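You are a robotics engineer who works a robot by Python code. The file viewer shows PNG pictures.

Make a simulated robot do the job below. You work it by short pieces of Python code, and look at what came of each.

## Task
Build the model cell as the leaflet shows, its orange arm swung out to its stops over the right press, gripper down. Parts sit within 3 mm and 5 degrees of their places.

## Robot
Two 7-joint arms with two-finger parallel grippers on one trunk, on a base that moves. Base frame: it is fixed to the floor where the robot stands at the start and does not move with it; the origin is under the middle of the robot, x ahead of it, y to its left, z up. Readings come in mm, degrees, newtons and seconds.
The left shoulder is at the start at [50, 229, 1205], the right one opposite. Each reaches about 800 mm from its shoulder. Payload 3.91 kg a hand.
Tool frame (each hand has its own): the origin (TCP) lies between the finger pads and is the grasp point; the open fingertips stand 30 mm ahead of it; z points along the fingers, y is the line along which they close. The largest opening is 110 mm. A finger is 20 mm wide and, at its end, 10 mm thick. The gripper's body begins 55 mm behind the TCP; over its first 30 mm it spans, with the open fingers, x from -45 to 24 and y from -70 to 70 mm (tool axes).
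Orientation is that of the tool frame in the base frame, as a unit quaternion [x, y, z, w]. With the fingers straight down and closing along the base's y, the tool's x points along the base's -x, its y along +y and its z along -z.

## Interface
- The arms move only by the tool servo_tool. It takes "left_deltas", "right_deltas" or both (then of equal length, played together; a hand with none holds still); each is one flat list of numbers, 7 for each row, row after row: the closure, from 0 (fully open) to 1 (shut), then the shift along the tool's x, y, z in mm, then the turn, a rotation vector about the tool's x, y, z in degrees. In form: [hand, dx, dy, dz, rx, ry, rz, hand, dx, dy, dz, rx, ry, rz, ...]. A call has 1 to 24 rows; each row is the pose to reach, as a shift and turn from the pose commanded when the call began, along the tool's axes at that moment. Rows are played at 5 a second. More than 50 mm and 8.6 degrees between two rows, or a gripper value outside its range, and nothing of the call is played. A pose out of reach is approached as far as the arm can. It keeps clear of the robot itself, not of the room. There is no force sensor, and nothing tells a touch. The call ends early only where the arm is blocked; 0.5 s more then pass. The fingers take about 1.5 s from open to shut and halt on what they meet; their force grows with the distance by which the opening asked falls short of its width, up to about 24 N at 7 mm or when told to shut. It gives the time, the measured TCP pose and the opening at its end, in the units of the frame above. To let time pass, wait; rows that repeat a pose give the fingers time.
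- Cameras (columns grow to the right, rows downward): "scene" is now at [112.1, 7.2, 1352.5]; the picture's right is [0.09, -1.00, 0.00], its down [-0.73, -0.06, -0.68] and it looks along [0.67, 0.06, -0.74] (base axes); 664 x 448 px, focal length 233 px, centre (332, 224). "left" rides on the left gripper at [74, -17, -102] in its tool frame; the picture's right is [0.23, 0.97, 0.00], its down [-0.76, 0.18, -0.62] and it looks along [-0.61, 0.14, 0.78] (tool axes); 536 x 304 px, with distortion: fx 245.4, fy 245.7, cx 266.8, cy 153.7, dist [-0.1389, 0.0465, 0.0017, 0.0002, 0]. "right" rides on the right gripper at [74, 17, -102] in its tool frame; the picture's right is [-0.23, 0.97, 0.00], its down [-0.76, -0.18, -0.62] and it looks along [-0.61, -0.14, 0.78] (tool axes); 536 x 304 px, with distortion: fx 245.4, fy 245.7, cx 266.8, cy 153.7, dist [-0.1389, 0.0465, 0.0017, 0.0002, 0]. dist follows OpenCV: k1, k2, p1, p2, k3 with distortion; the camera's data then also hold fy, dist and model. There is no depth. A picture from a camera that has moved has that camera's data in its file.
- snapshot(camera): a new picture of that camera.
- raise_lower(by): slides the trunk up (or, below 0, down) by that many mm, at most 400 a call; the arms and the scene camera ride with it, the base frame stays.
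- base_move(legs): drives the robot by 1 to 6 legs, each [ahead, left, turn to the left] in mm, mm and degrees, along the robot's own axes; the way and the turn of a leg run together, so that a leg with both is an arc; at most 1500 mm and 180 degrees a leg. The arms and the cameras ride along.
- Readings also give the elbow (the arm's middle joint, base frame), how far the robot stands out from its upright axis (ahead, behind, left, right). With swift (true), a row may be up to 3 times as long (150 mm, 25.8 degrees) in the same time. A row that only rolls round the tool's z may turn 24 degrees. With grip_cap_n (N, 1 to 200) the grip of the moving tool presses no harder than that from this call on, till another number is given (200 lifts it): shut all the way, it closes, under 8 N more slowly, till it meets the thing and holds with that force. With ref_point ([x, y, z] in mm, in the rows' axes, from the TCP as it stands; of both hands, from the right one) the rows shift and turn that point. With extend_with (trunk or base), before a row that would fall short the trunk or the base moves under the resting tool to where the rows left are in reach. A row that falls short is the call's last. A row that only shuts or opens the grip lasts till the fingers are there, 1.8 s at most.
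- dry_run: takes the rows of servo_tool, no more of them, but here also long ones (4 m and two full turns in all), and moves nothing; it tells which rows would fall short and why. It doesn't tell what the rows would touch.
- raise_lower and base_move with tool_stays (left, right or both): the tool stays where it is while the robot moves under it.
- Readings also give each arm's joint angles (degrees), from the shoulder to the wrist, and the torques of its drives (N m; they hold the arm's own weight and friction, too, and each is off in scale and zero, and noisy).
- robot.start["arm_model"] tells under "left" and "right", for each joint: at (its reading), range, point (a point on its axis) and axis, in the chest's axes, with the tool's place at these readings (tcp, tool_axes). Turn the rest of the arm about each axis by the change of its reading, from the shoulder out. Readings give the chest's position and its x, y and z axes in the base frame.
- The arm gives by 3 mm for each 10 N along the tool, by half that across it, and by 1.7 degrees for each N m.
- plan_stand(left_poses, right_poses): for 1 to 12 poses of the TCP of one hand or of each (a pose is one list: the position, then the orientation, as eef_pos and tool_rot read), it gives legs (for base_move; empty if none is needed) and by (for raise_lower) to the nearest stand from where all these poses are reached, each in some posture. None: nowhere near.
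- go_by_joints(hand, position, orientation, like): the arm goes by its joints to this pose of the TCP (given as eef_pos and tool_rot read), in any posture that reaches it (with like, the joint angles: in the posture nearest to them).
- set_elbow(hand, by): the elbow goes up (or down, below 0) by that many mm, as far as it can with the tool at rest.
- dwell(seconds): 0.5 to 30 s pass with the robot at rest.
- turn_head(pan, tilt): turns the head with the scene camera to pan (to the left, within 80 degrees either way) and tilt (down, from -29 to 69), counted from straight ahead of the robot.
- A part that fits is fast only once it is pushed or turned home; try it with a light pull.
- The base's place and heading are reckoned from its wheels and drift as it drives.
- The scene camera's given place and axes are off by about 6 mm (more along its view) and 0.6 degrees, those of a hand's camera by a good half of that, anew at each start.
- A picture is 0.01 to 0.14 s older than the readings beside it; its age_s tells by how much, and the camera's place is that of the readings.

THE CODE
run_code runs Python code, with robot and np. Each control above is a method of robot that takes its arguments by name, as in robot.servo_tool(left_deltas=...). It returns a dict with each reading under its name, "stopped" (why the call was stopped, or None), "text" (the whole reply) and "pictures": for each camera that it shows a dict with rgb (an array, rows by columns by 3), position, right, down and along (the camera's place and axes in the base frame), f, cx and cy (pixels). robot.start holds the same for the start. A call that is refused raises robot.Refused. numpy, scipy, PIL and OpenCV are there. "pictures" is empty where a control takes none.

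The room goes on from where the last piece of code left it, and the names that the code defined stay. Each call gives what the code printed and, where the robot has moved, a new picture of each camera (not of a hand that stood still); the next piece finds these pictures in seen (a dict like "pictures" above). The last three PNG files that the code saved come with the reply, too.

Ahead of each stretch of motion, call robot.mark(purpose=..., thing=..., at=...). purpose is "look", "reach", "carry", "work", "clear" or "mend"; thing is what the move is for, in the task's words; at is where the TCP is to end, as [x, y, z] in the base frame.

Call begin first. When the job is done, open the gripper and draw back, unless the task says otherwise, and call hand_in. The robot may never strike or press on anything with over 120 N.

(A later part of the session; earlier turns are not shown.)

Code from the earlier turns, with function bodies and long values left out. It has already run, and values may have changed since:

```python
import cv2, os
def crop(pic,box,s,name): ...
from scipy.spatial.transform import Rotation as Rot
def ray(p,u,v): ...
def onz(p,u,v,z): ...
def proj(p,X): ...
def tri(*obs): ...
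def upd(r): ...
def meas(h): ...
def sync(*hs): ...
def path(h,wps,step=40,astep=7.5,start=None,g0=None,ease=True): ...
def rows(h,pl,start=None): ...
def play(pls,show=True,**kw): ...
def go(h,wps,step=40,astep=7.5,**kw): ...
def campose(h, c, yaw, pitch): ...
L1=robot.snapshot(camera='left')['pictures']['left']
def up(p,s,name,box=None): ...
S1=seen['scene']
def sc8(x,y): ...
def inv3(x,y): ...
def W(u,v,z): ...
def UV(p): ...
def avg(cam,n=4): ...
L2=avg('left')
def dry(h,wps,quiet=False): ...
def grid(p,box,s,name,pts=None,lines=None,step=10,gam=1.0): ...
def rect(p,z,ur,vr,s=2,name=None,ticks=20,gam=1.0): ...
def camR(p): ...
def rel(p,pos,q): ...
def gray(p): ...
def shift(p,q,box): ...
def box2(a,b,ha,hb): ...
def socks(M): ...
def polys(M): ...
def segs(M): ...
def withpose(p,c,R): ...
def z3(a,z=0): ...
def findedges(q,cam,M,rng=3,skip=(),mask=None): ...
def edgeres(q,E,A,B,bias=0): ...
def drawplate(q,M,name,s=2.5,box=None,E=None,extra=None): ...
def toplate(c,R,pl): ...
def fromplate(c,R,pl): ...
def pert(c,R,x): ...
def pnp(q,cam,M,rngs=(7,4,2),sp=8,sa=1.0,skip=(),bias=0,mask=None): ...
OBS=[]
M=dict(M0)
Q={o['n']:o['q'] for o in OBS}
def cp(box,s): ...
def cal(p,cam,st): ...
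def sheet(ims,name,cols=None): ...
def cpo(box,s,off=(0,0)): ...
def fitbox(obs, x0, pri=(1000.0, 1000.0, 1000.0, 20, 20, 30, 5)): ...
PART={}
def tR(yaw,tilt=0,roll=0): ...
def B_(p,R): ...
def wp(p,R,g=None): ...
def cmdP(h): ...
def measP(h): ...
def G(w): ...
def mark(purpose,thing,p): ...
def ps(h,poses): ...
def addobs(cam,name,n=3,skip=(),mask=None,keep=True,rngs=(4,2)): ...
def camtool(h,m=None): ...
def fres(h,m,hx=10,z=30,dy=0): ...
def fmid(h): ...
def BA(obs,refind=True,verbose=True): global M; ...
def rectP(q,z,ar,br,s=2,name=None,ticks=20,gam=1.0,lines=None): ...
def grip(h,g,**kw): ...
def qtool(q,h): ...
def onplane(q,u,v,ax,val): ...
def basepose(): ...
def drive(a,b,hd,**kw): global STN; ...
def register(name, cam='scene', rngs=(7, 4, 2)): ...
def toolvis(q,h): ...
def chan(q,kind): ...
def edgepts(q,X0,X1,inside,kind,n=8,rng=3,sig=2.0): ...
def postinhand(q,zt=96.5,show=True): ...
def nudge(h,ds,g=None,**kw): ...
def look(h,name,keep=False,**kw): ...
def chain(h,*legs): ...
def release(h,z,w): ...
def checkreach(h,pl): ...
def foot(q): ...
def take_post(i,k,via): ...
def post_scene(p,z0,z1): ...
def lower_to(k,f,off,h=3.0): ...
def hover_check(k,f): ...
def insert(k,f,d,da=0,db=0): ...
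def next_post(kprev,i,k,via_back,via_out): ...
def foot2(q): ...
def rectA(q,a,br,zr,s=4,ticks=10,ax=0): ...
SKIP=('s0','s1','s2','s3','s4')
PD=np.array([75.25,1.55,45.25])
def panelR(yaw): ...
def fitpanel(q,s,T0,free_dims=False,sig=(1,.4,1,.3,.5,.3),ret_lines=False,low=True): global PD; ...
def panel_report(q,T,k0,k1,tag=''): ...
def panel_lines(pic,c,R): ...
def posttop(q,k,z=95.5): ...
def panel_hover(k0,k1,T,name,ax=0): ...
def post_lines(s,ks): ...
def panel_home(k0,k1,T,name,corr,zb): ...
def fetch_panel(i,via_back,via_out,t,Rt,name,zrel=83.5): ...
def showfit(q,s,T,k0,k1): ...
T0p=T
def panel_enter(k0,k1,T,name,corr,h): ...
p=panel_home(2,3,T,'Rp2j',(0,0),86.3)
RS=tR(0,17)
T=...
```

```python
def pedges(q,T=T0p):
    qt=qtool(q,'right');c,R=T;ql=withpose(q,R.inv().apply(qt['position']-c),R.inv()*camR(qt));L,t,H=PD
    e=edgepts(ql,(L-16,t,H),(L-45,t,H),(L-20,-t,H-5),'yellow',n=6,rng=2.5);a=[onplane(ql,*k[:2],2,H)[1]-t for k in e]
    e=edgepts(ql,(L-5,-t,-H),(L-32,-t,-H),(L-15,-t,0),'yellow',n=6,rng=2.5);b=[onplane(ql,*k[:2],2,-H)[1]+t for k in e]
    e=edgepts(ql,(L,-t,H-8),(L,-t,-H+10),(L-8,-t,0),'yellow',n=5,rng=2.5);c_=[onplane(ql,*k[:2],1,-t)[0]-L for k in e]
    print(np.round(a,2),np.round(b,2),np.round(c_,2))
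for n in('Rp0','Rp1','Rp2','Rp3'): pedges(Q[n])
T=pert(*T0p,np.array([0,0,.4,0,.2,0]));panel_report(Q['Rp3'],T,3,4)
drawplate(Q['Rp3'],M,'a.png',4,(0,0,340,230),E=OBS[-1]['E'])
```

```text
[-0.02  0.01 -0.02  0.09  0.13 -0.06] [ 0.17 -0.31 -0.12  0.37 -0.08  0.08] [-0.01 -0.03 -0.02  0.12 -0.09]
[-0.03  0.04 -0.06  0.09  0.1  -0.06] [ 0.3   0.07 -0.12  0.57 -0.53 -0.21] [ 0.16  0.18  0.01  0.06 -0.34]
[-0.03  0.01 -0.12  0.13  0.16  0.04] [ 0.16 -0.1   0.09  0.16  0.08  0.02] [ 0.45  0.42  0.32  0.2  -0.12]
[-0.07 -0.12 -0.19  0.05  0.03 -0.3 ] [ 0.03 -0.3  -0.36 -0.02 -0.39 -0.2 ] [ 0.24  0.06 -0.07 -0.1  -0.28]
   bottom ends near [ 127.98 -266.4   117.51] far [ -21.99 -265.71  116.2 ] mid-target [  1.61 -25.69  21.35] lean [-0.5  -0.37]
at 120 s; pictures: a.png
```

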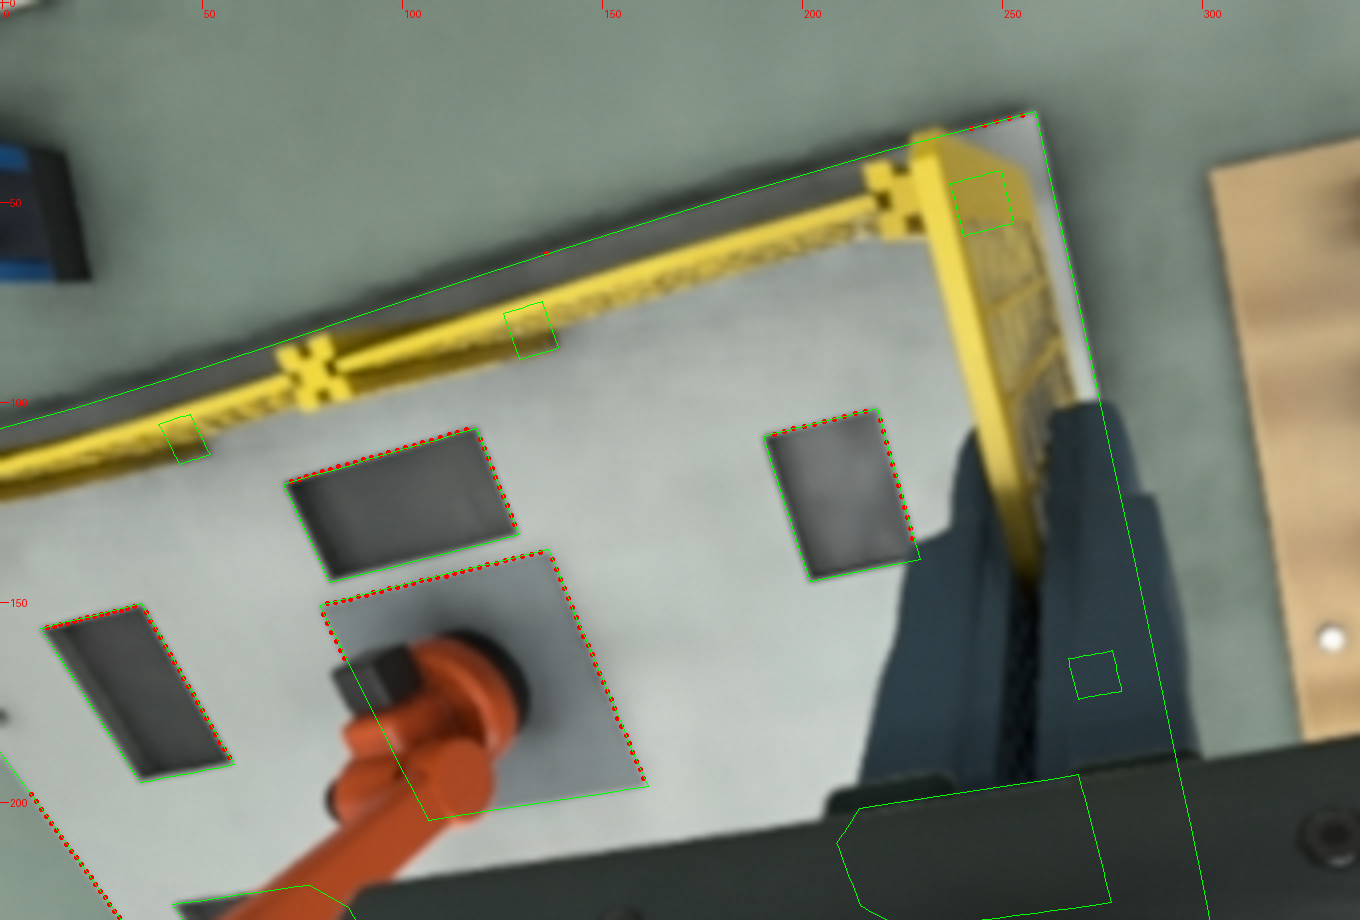

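```python
import time;t0=time.time()
BA(OBS,verbose=False);print(time.time()-t0)
SK=[np.array([a,b,0.]) for a,b in socks(M)];PT=[k+[0,0,95.5] for k in SK]
T=pert(*T0p,np.array([0,-.15,.4,0,.2,0]))
def aim(h,q,T,c,R):
    """command pose that brings the held frame T to (c,R), given the pose seen in q"""
    pv,Rv=toolvis(q,h);pc,Rc=cmdP(h);Rd=R*T[1].inv();pd=np.array(c)-Rd.apply(T[0])
    return pc+(pd-pv),Rd*Rv.inv()*Rc
panel_report(Q['Rp3'],T,3,4)
pc,Rc=aim('right',Q['Rp3'],T,(PT[3]+PT[4])/2+[-.3,0,PD[2]+3.5],panelR(0))
print(pc,np.degrees((RS.inv()*Rc).as_rotvec()))
go('right',[wp(pc+[0,-3,11],Rc),wp(pc,Rc)],step=11)
d,n,fa=panel_hover(3,4,T,'Rp3h')
```

```text
{'hA': 153.2, 'hB': 261.8, 'sa': 131.4, 'sp': 159.9, 'sw': 8.1, 'big_a': 36.5, 'big_b': 170.1, 'big_ha': 38.7, 'big_hb': 28.5, 'sh_a': 85.6, 'sh_b': 0.2, 'sh_ha': 20.6, 'sh_hb': 45.7, 'cab_a': 51.5, 'cab_b': -169.9, 'cab_ha': 26.6, 'cab_hb': 20.6, 'pl_a': -96.5, 'pl_b': 175.0, 'pr_a': -96.6, 'pr_b': -174.8, 'p_ha': 29.7, 'p_hb': 50.5, 'p_c': 14.4, 'ap_a': 6.7, 'ap_b': 0.2, 'ap_ha': 50.4, 'ap_hb': 55.4, 'lb_a': -133.5, 'lb_b': 0.1, 'lb_ha': 11.0, 'lb_hb': 90.1}
scene [ 2.86 -1.92 17.91  0.26 -0.07  0.77] sd [0.61 0.65 0.78 0.05 0.06 0.06] bias -0.08 
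left [-1.42 -3.81 -2.7  -0.05  0.02  0.19] sd [0.4  0.5  0.87 0.09 0.1  0.1 ] bias -0.07 [0.18 0.16 0.67]
right [ 3.62 -0.46 -0.39 -0.23 -0.46  0.21] sd [0.29 0.4  0.66 0.04 0.05 0.06] bias -0.13 [-0.02  0.14  0.33]
plate 0 [592.2  -65.74 871.9    9.86] [0.71 0.78 0.79 0.09]
plate 1 [597.48 -72.58 871.93   9.83] [0.5  0.47 0.74 0.07]
plate 2 [595.43 -67.88 872.     9.71] [0.34 0.35 0.72 0.06]
9.696442365646362
   bottom ends near [ 128.24 -266.11  117.17] far [ -21.73 -265.6   115.95] mid-target [  1.84 -25.95  21.06] lean [-0.47 -0.26]
[  70.81 -239.33  176.36] [-0.17 -0.47 -0.33]
right at [ 705.2 -291.8 1049.1] err [-0.4  0.   0.7] ang 0.35 w 2.4 j [39.1, 107.7, -45.7, 111.7, -88.3, 66.5, 33.4] t 121.9
Rp3h right edges 217 med 0.07 dpos(plate) [ 0.59 -1.06 -0.34] drot [ 0.03 -0.02  0.05]
  tool [  71.55 -241.08  176.79] vis-cmd [ 0.75 -1.76  0.42] meas-cmd [-0.38  0.1   0.74] rot [ 0.14 -0.17 -0.17]
Stmp scene edges 414 med 0.1 dpos(plate) [0.37 0.29 0.13] drot [-0.03  0.02 -0.01]
   bottom ends near [ 125.87 -240.75   99.54] far [ -24.1  -241.41  101.  ] mid-target [-0.54 -1.18  4.77] lean [0.56 0.17]
at 122 s; pictures: scene, right, a.png
```

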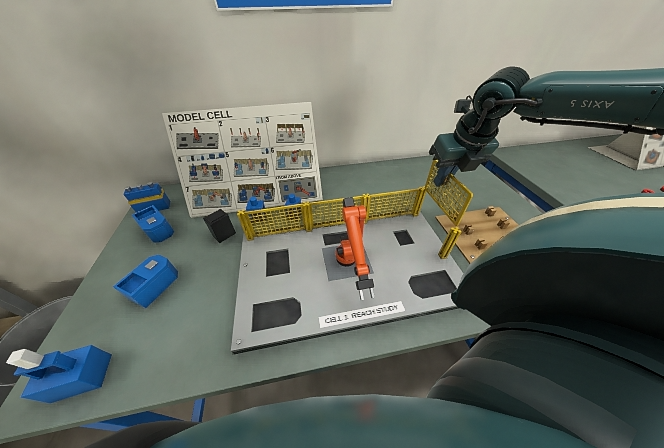

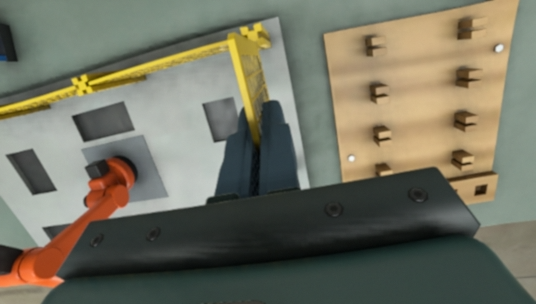

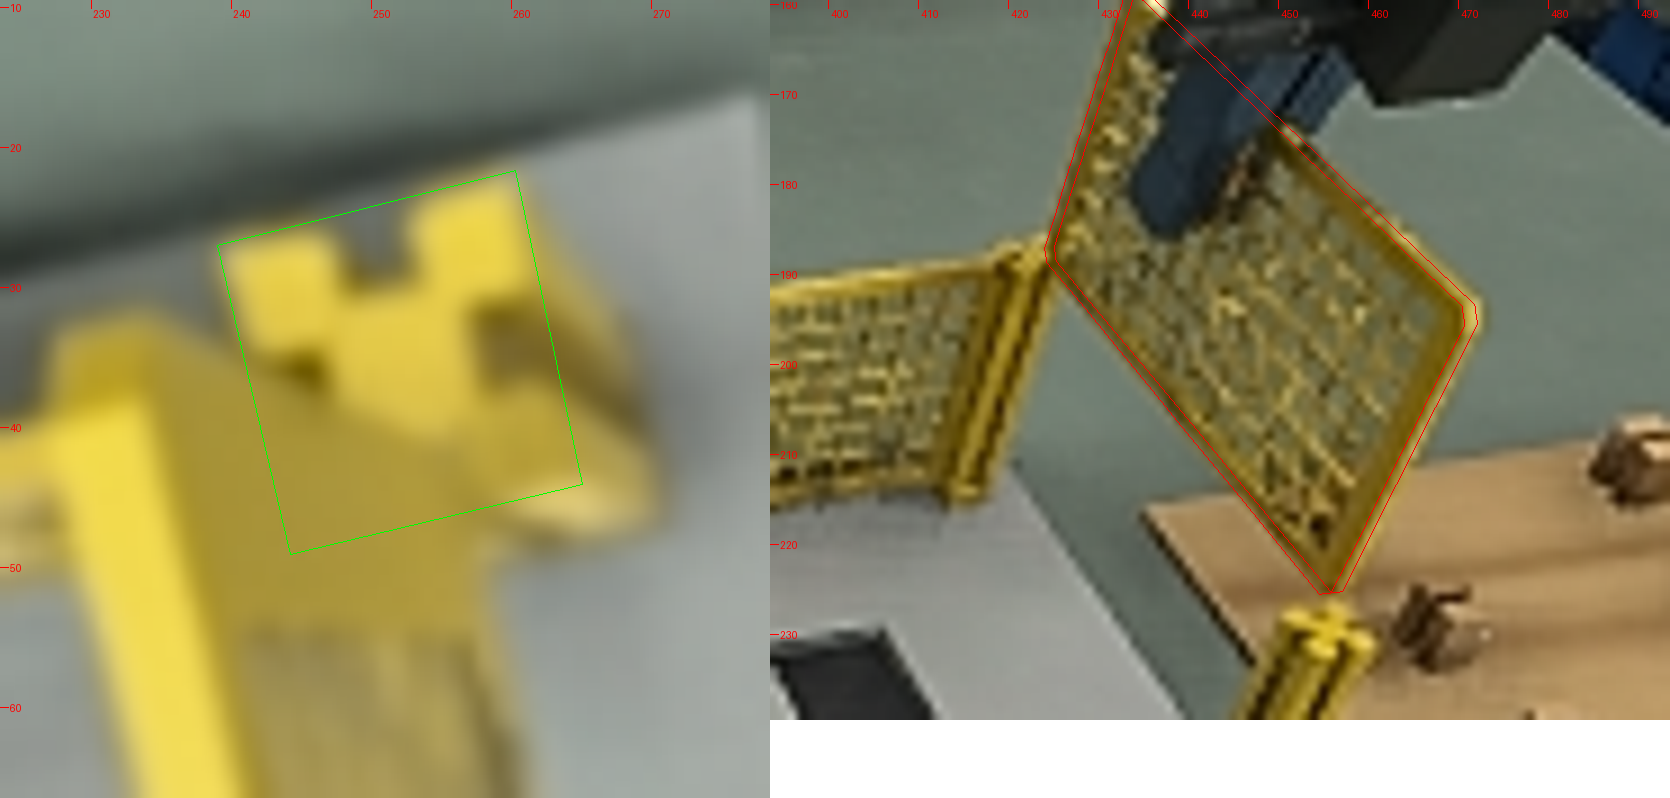

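```python
def aim2(h,q,Tp,TR,target,Rtarget,gain=.6):
    """Tp: point in the tool frame to bring to target; TR: held frame's rotation in the tool frame"""
    pv,Rv=toolvis(q,h);pc,Rc=cmdP(h);dR=Rot.from_rotvec(gain*(Rtarget*(Rv*TR).inv()).as_rotvec())
    pd=np.array(target)-(dR*Rv).apply(Tp);return pc+(pd-pv),dR*Rc
Tb=T[0]+T[1].apply([0,0,-PD[2]])
pc,Rc=aim2('right',Q['Rp3h'],Tb,T[1],(PT[3]+PT[4])/2+[-.2,0,2.2],panelR(0))
print(pc-cmdP('right')[0])
mark('work','fence panel',(71,-240,83))
go('right',[wp(pc,Rc)])
d,n,fa=panel_hover(3,4,T,'Rp3h2')
s=Q['Stmp'];c,R=panel_report(Q['Rp3h2'],T,3,4);us=proj(s,PT[4])[0].astype(int);grid(s,(us[0]-20,us[1]-25,us[0]+20,us[1]+32),16,'b.png',lines=post_lines(s,(4,))+panel_lines(s,c,R))
```

```text
[-0.11  0.99 -2.45]
right at [ 705.2 -293.  1045.3] err [-0.1 -2.1 -0.6] ang 0.17 w 2.4 j [38.9, 107.9, -46.2, 112.6, -89.2, 65.6, 34.9] t 122.4
Rp3h2 right edges 209 med 0.06 dpos(plate) [0.27 1.06 0.68] drot [-0.06 -0.03 -0.03]
  tool [  70.49 -239.63  174.4 ] vis-cmd [-0.2  -1.3   0.49] meas-cmd [-0.47 -2.08 -0.61] rot [-0.09 -0.16  0.1 ]
Stmp scene edges 414 med 0.1 dpos(plate) [0.34 0.34 0.09] drot [-0.02  0.02 -0.01]
   bottom ends near [ 125.27 -239.8    97.49] far [ -24.69 -239.23   98.03] mid-target [-1.13  0.39  2.26] lean [0.21 0.2 ]
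   bottom ends near [ 125.27 -239.8    97.49] far [ -24.69 -239.23   98.03] mid-target [-1.13  0.39  2.26] lean [0.21 0.2 ]
at 122 s; pictures: scene, a.png, b.png
```

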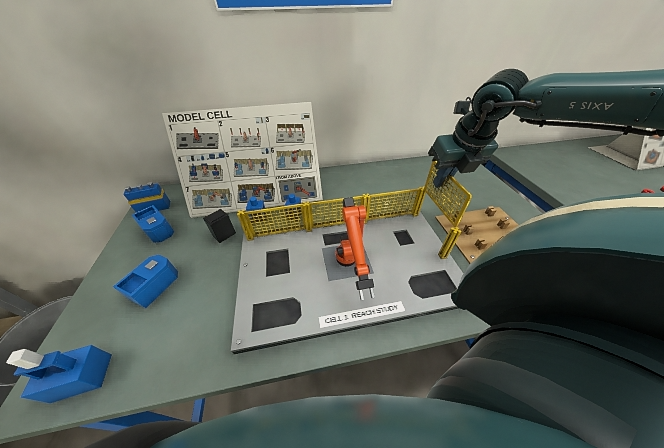

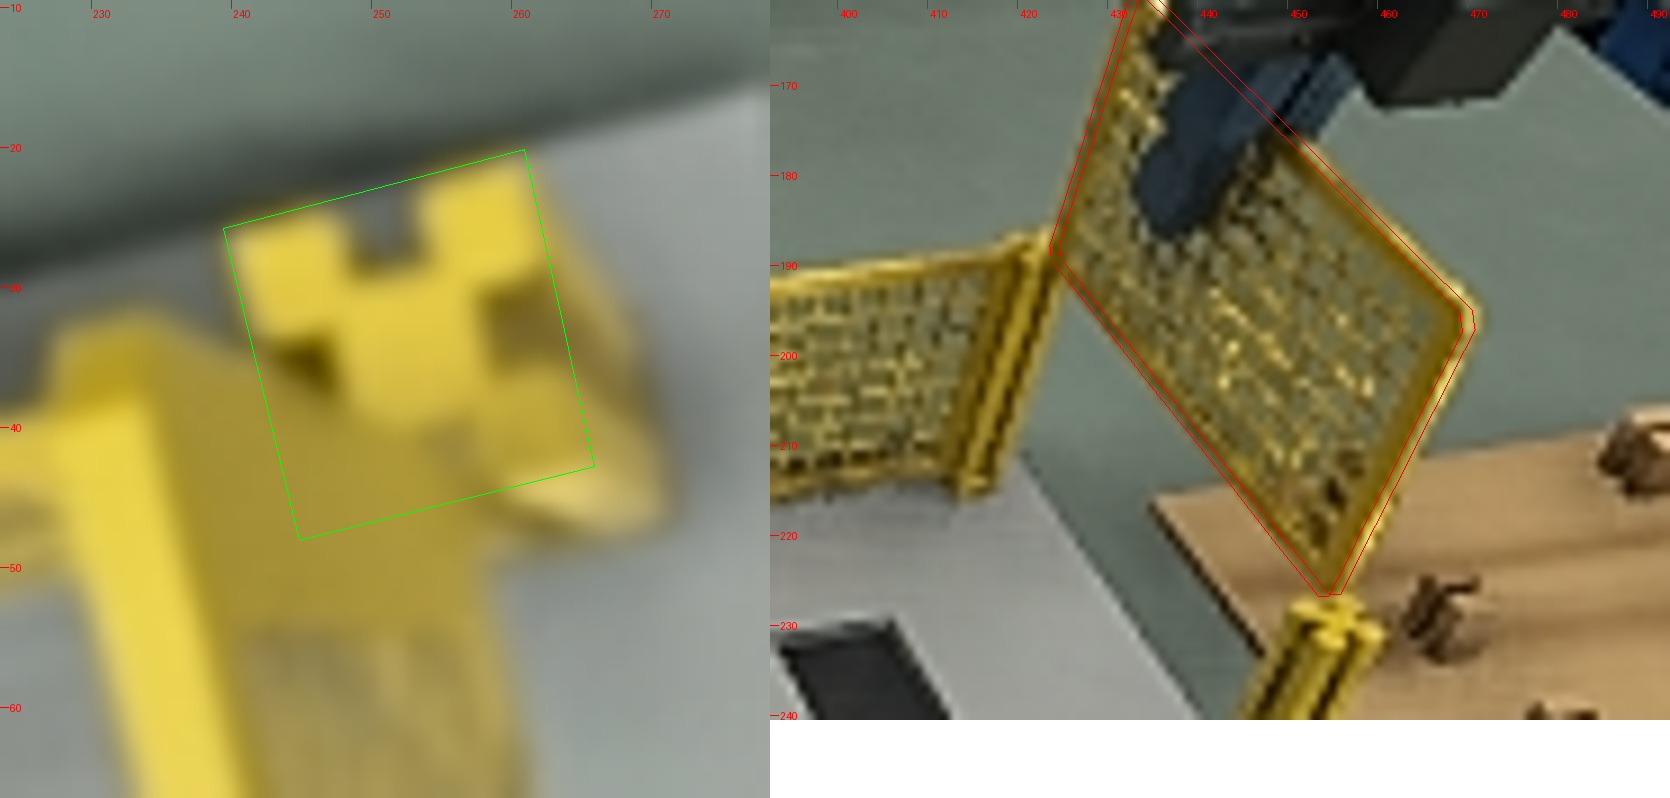

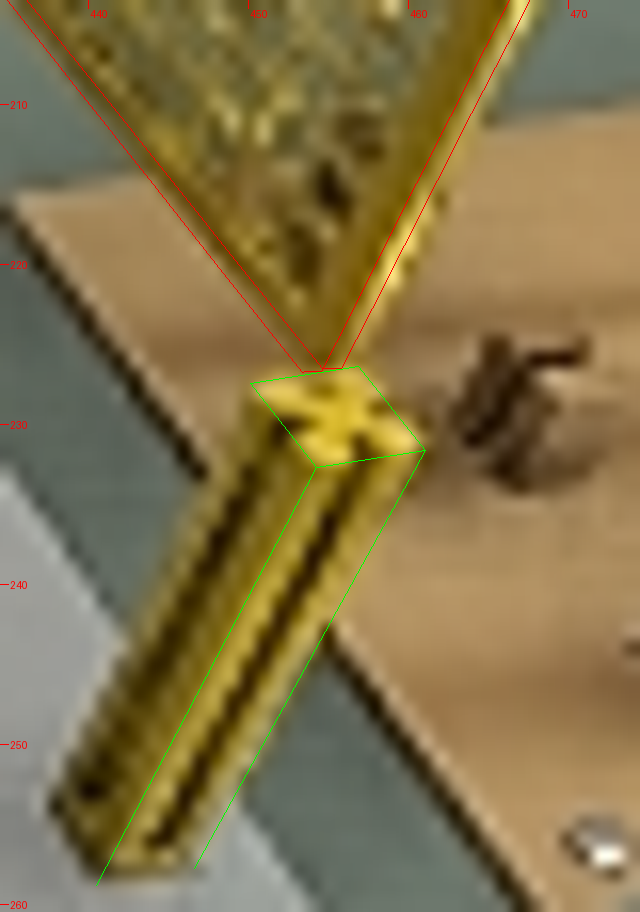

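```python
d,n,fa=panel_enter(3,4,T,'Rp3i',(.9,-.25),2.3)
```

```text
right at [ 708.1 -290.5 1033.5] err [ 1.9  0.5 -1.1] ang 0.17 w 2.4 j [38.2, 107.1, -47.3, 112.3, -90.5, 63.9, 35.4] t 123.5
Rp3i right edges 195 med 0.06 dpos(plate) [-0.78 -0.23  1.35] drot [0.06 0.   0.03]
  tool [  72.45 -239.26  163.06] vis-cmd [ 0.86 -0.68  0.45] meas-cmd [ 1.91  0.15 -1.11] rot [-0.15 -0.05  0.12]
Stmp scene edges 413 med 0.09 dpos(plate) [0.18 0.26 0.15] drot [-0.02  0.02 -0.01]
   bottom ends near [ 127.37 -239.54   86.24] far [ -22.59 -238.87   86.52] mid-target [ 0.97  0.7  -9.12] lean [0.11 0.25]
[3.6, 7.97, 7.11, -0.55, -0.16, -0.26, 0.12]
at 124 s; pictures: scene, right, a.png, b.png
```

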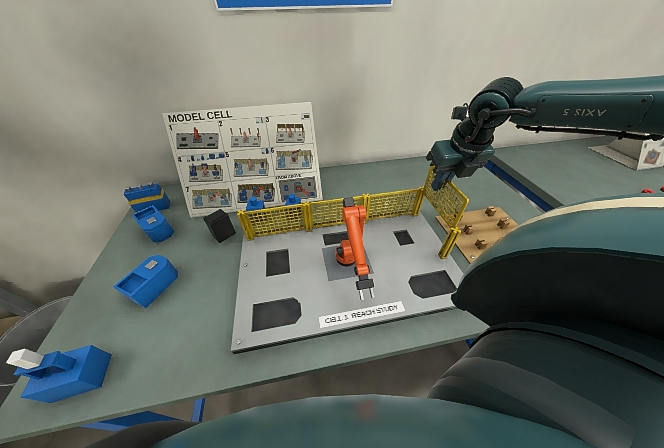

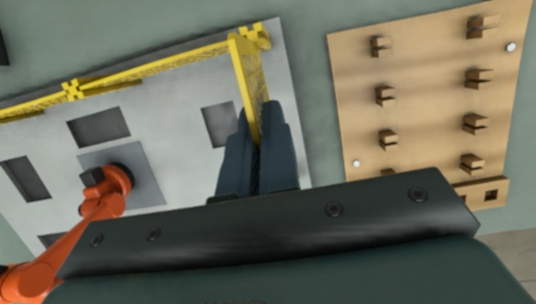

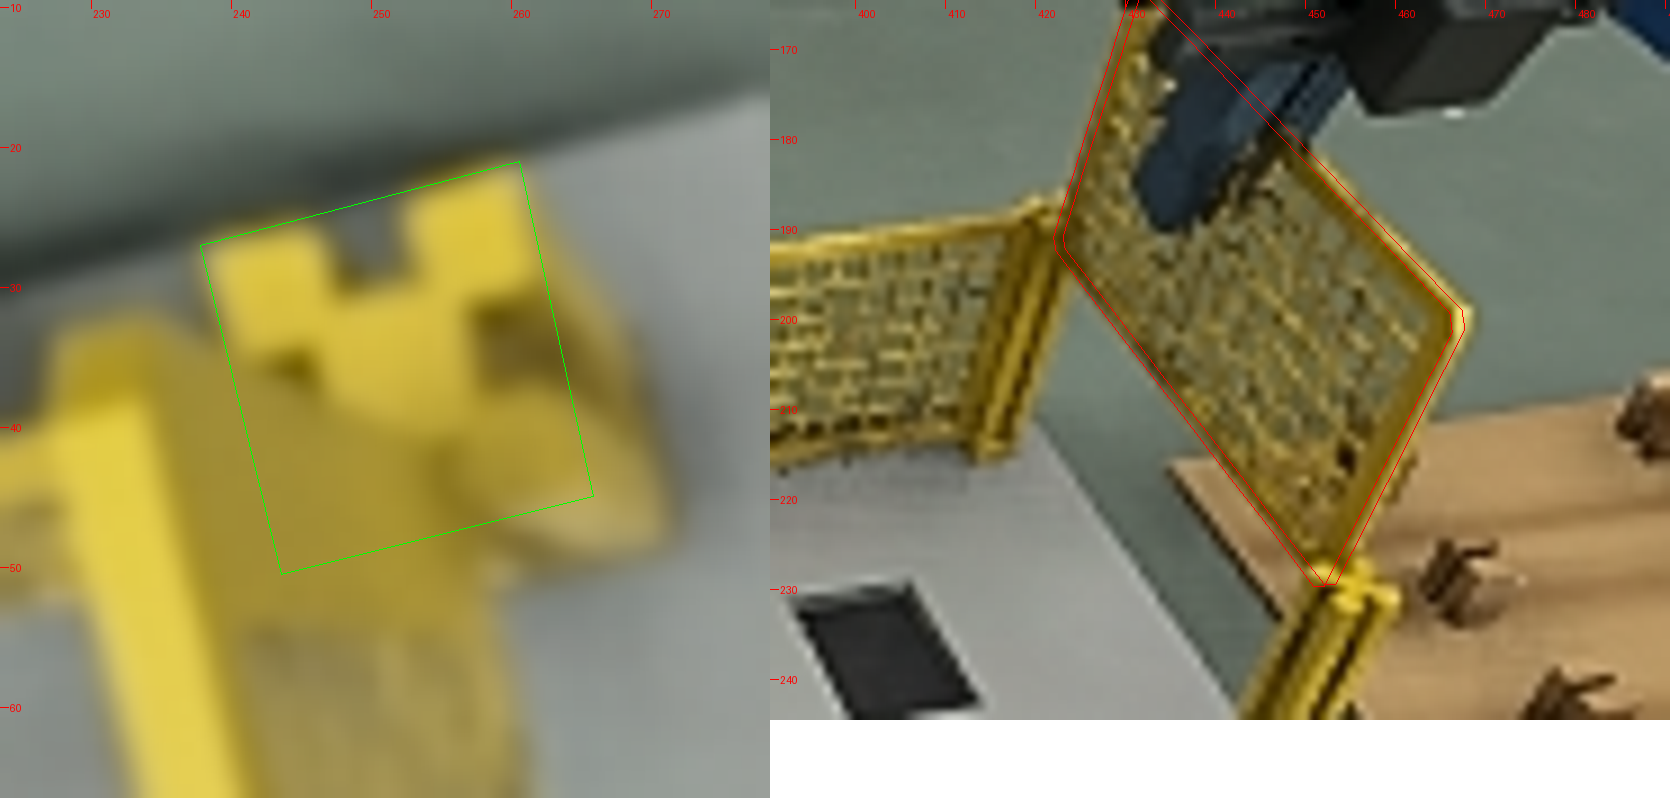

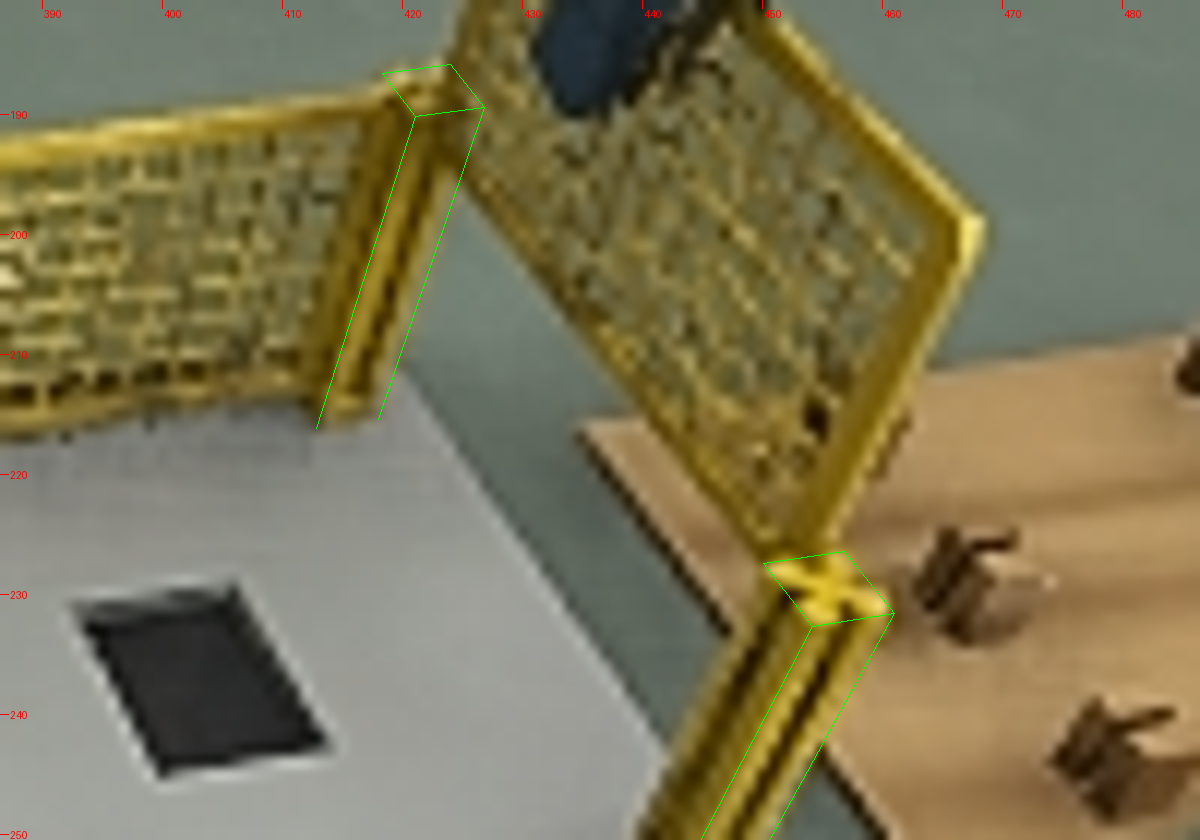

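```python
p=panel_home(3,4,T,'Rp3j',(-.7,-.5),87.4)
```

```text
right at [ 706.1 -293.1  953.2] err [ 0.5 -1.5  3.5] ang 0.41 w 2.4 j [32.8, 102.3, -55.1, 110.4, -99.0, 53.2, 39.5] t 125.0
Rp3j right edges 129 med 0.07 dpos(plate) [-0.71  1.3   2.38] drot [0.31 0.25 0.13]
  tool [  71.18 -240.1    83.36] vis-cmd [ 0.28 -1.01  5.65] meas-cmd [ 0.2  -1.58  3.49] rot [-0.52 -0.16  0.07]
   bottom ends near [ 125.95 -240.93    6.44] far [ -24.01 -240.1     7.  ] mid-target [ -0.45  -0.61 -88.78] lean [0.22 0.63]
[1.13, 6.47, 3.78, -0.26, -0.08, -0.16, -0.02]
Stmp scene edges 388 med 0.1 dpos(plate) [ 0.79 -0.22 -0.16] drot [-0.05 -0.    0.01]
at 125 s; pictures: scene, right, a.png
```

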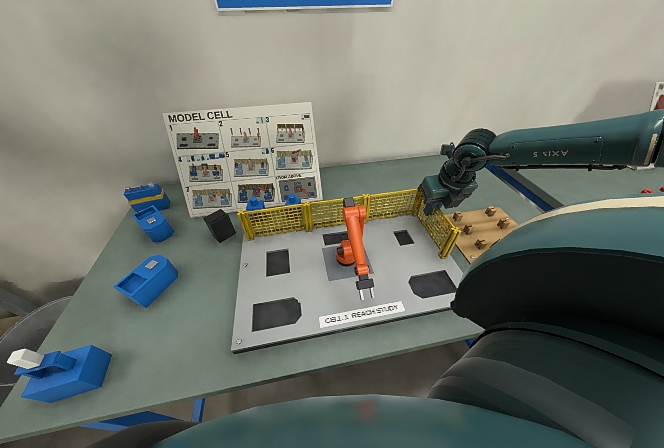

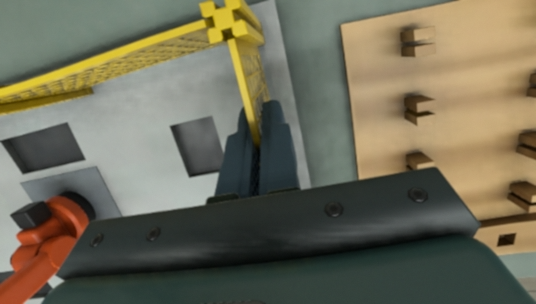

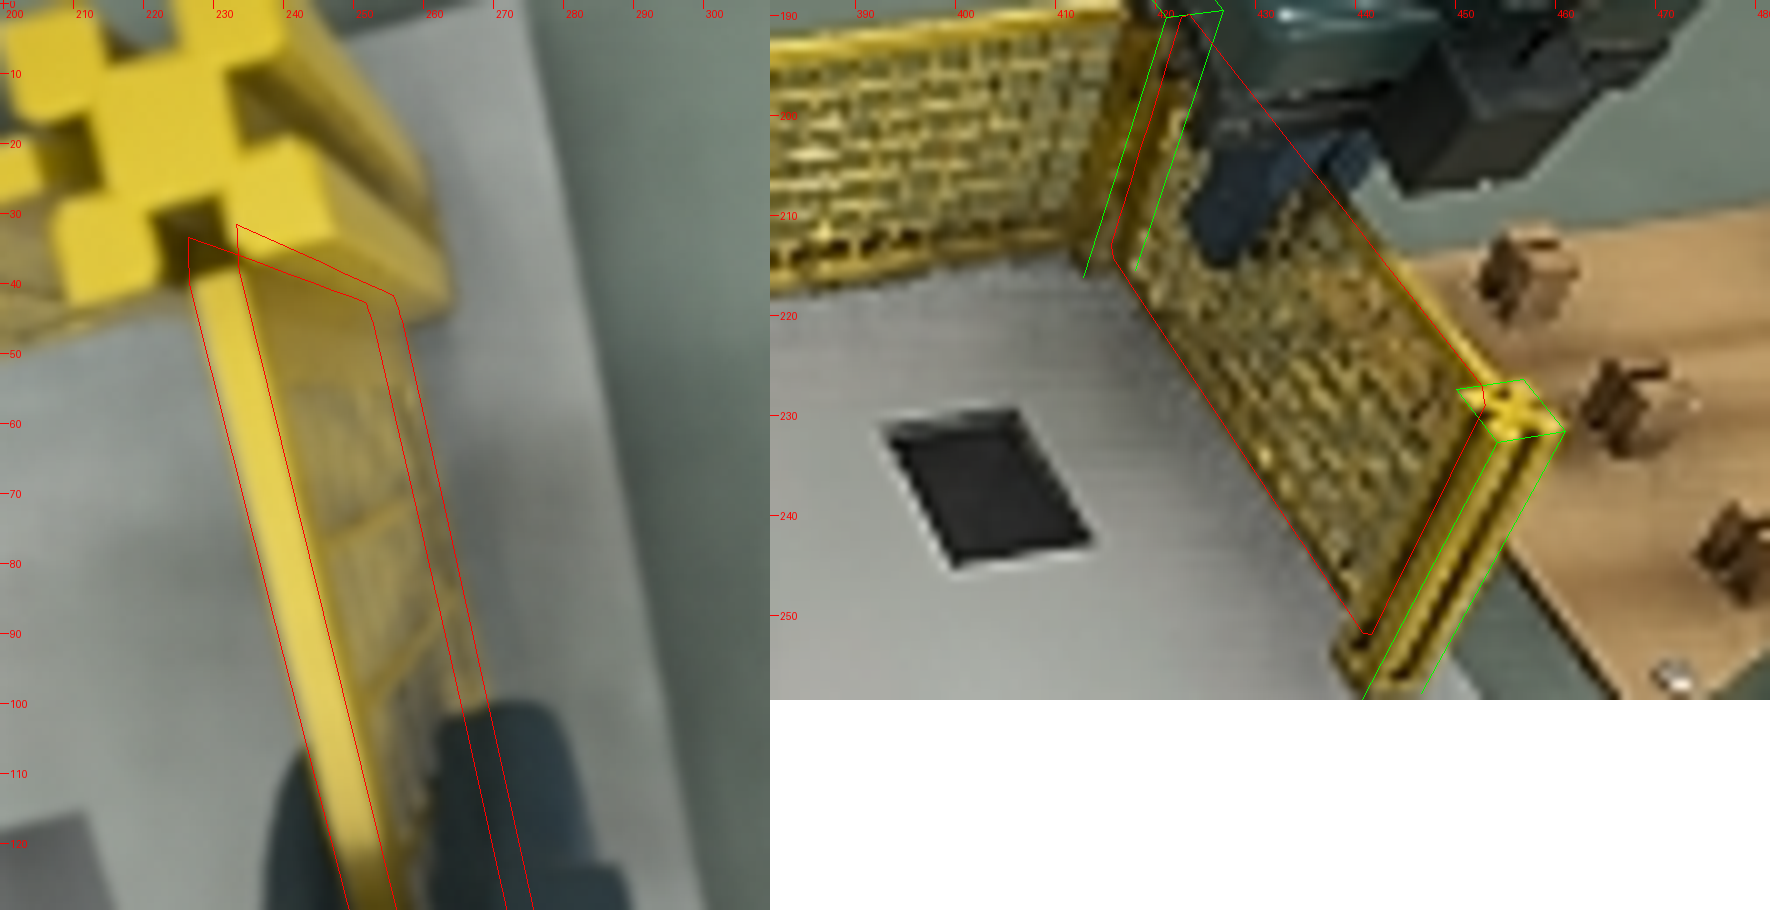

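```python
bp=basepose();print(bp)
def circ(q,r,z):
    t=np.radians(np.arange(0,361,5));X=np.c_[bp[0]+r*np.cos(t),bp[1]+r*np.sin(t),np.full(len(t),z)]
    Xc=X-q['position'];ok=(Xc@q['along'])/np.linalg.norm(Xc,axis=1)>.5;return proj(q,X[ok]) if ok.sum()>1 else np.zeros((2,2))
ims=[]
for n in('Rp0','R8','R4','R17'):
    q=Q[n]
    if n=='R4': bp0=bp;bp=np.array([-455,-80.4,.7])
    ims.append(grid(q,(0,0,200,304),3,None,gam=.6,lines=[(circ(q,150,-20),'red'),(circ(q,200,-20),'yellow'),(circ(q,295,-720),'cyan')]))
    if n=='R4': bp=bp0
sheet(ims[:3],'a.png')
```

```text
[-455.94  105.61   22.19]
at 125 s; pictures: a.png
```

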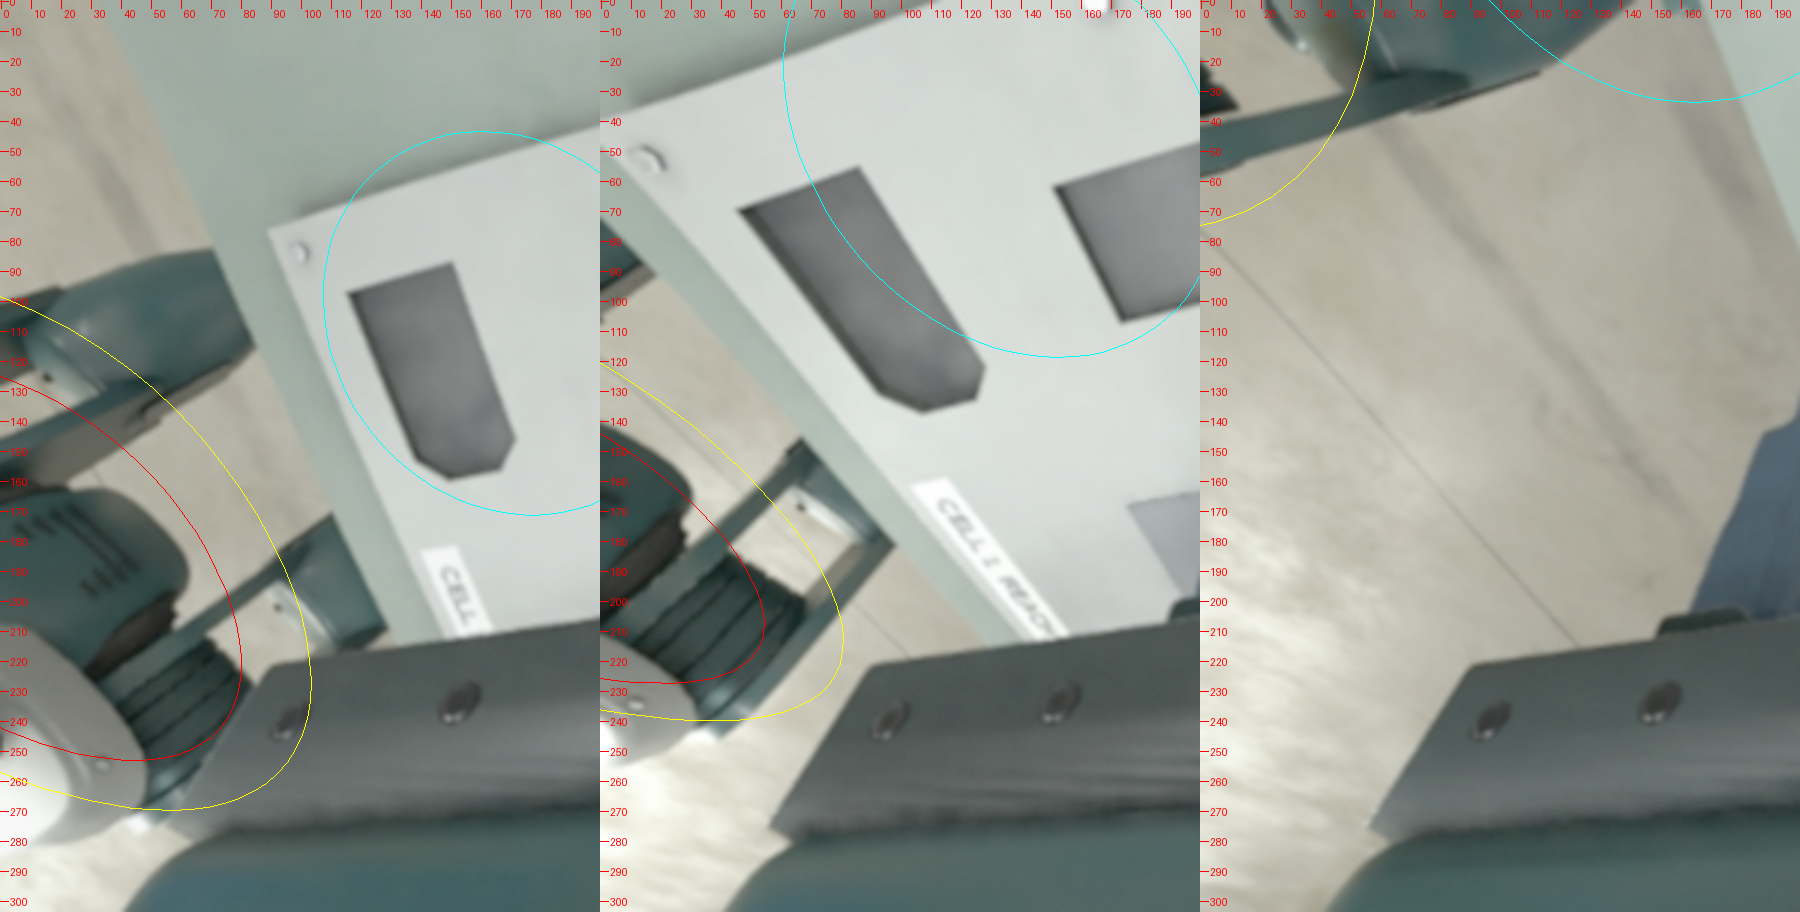

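```python
def torobot(X): return Rot.from_euler('z',-bp[2],degrees=True).apply(np.array(X)-[bp[0],bp[1],-872])
for n,a,b in(('knee dot',(92.5,202),(66.5,168.5)),('hip screw',(34,253.5),(11.5,234)),('belly',(62,190),(30,165)),('thigh front',(110.5,171),(66.5,145))):
    X,e=tri((Q['Rp0'],*a),(Q['R8'],*b));print(n,torobot(X),e)
Q['S1']=withpose(S1,Q['S0']['position'],camR(Q['S0']))
f1=cpo((110,240),9);f2=cpo((5,250),8,(848,0));f3=cpo((430,35),8,(0,585))
cs=[(1,1,1),(-1,1,1),(-1,-1,1),(1,1,0),(-1,1,0),(-1,-1,0)]
ob=[(Q['S1'],f1(*p),c) for p,c in zip([(112,407),(468,348),(524,154),(256,516),(581,455),(631,273)],cs)]
ob+=[(Q['S2'],f2(*p),c) for p,c in zip([(1022,353),(1328,345),(1477,152),(1210,442),(1494,432),(1620,252)],cs)]
ob+=[(Q['L0'],f3(*p),c) for p,c in zip([(784,757),(355,775),(238,1066),(540,681),(170,690),(79,952)],cs)]
PART['big']=fitbox(ob,[-140,533,97,38,28,55,-21])
s=addobs('scene','S30',skip=SKIP,keep=False)
sheet([grid(Q['L4'],(245,135,380,225),7,None,gam=.7),grid(s,(112,172,245,250),7,None,gam=.7)],'a.png',1)
sheet([grid(Q['L4'],(145,138,245,200),8,None,gam=.7),grid(Q['Rp0'],(350,0,430,155),6,None,gam=.7),grid(Q['R9'],(335,25,440,180),6,None,gam=.7)],'b.png')
sheet([grid(L1,(410,0,536,100),7,None,gam=.8).rotate(180),grid(L2,(455,0,536,100),7,None,gam=.8).rotate(180)],'c.png')
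```

```text
knee dot [ -36.02 -109.63  706.  ] [0.5, 0.5]
hip screw [   4.44 -117.38  902.6 ] [0.3, 0.3]
belly [ 12.25 -49.51 777.7 ] [3.0, 3.0]
thigh front [222.4 -83.7 840.3] [3.0, 3.0]
[-140.3  531.    96.9   37.9   27.6   53.7  -20.3] rms px 0.3
S30 scene edges 388 med 0.1 dpos(plate) [ 0.8  -0.23 -0.15] drot [-0.05 -0.    0.01]
at 125 s; pictures: a.png, b.png, c.png
```

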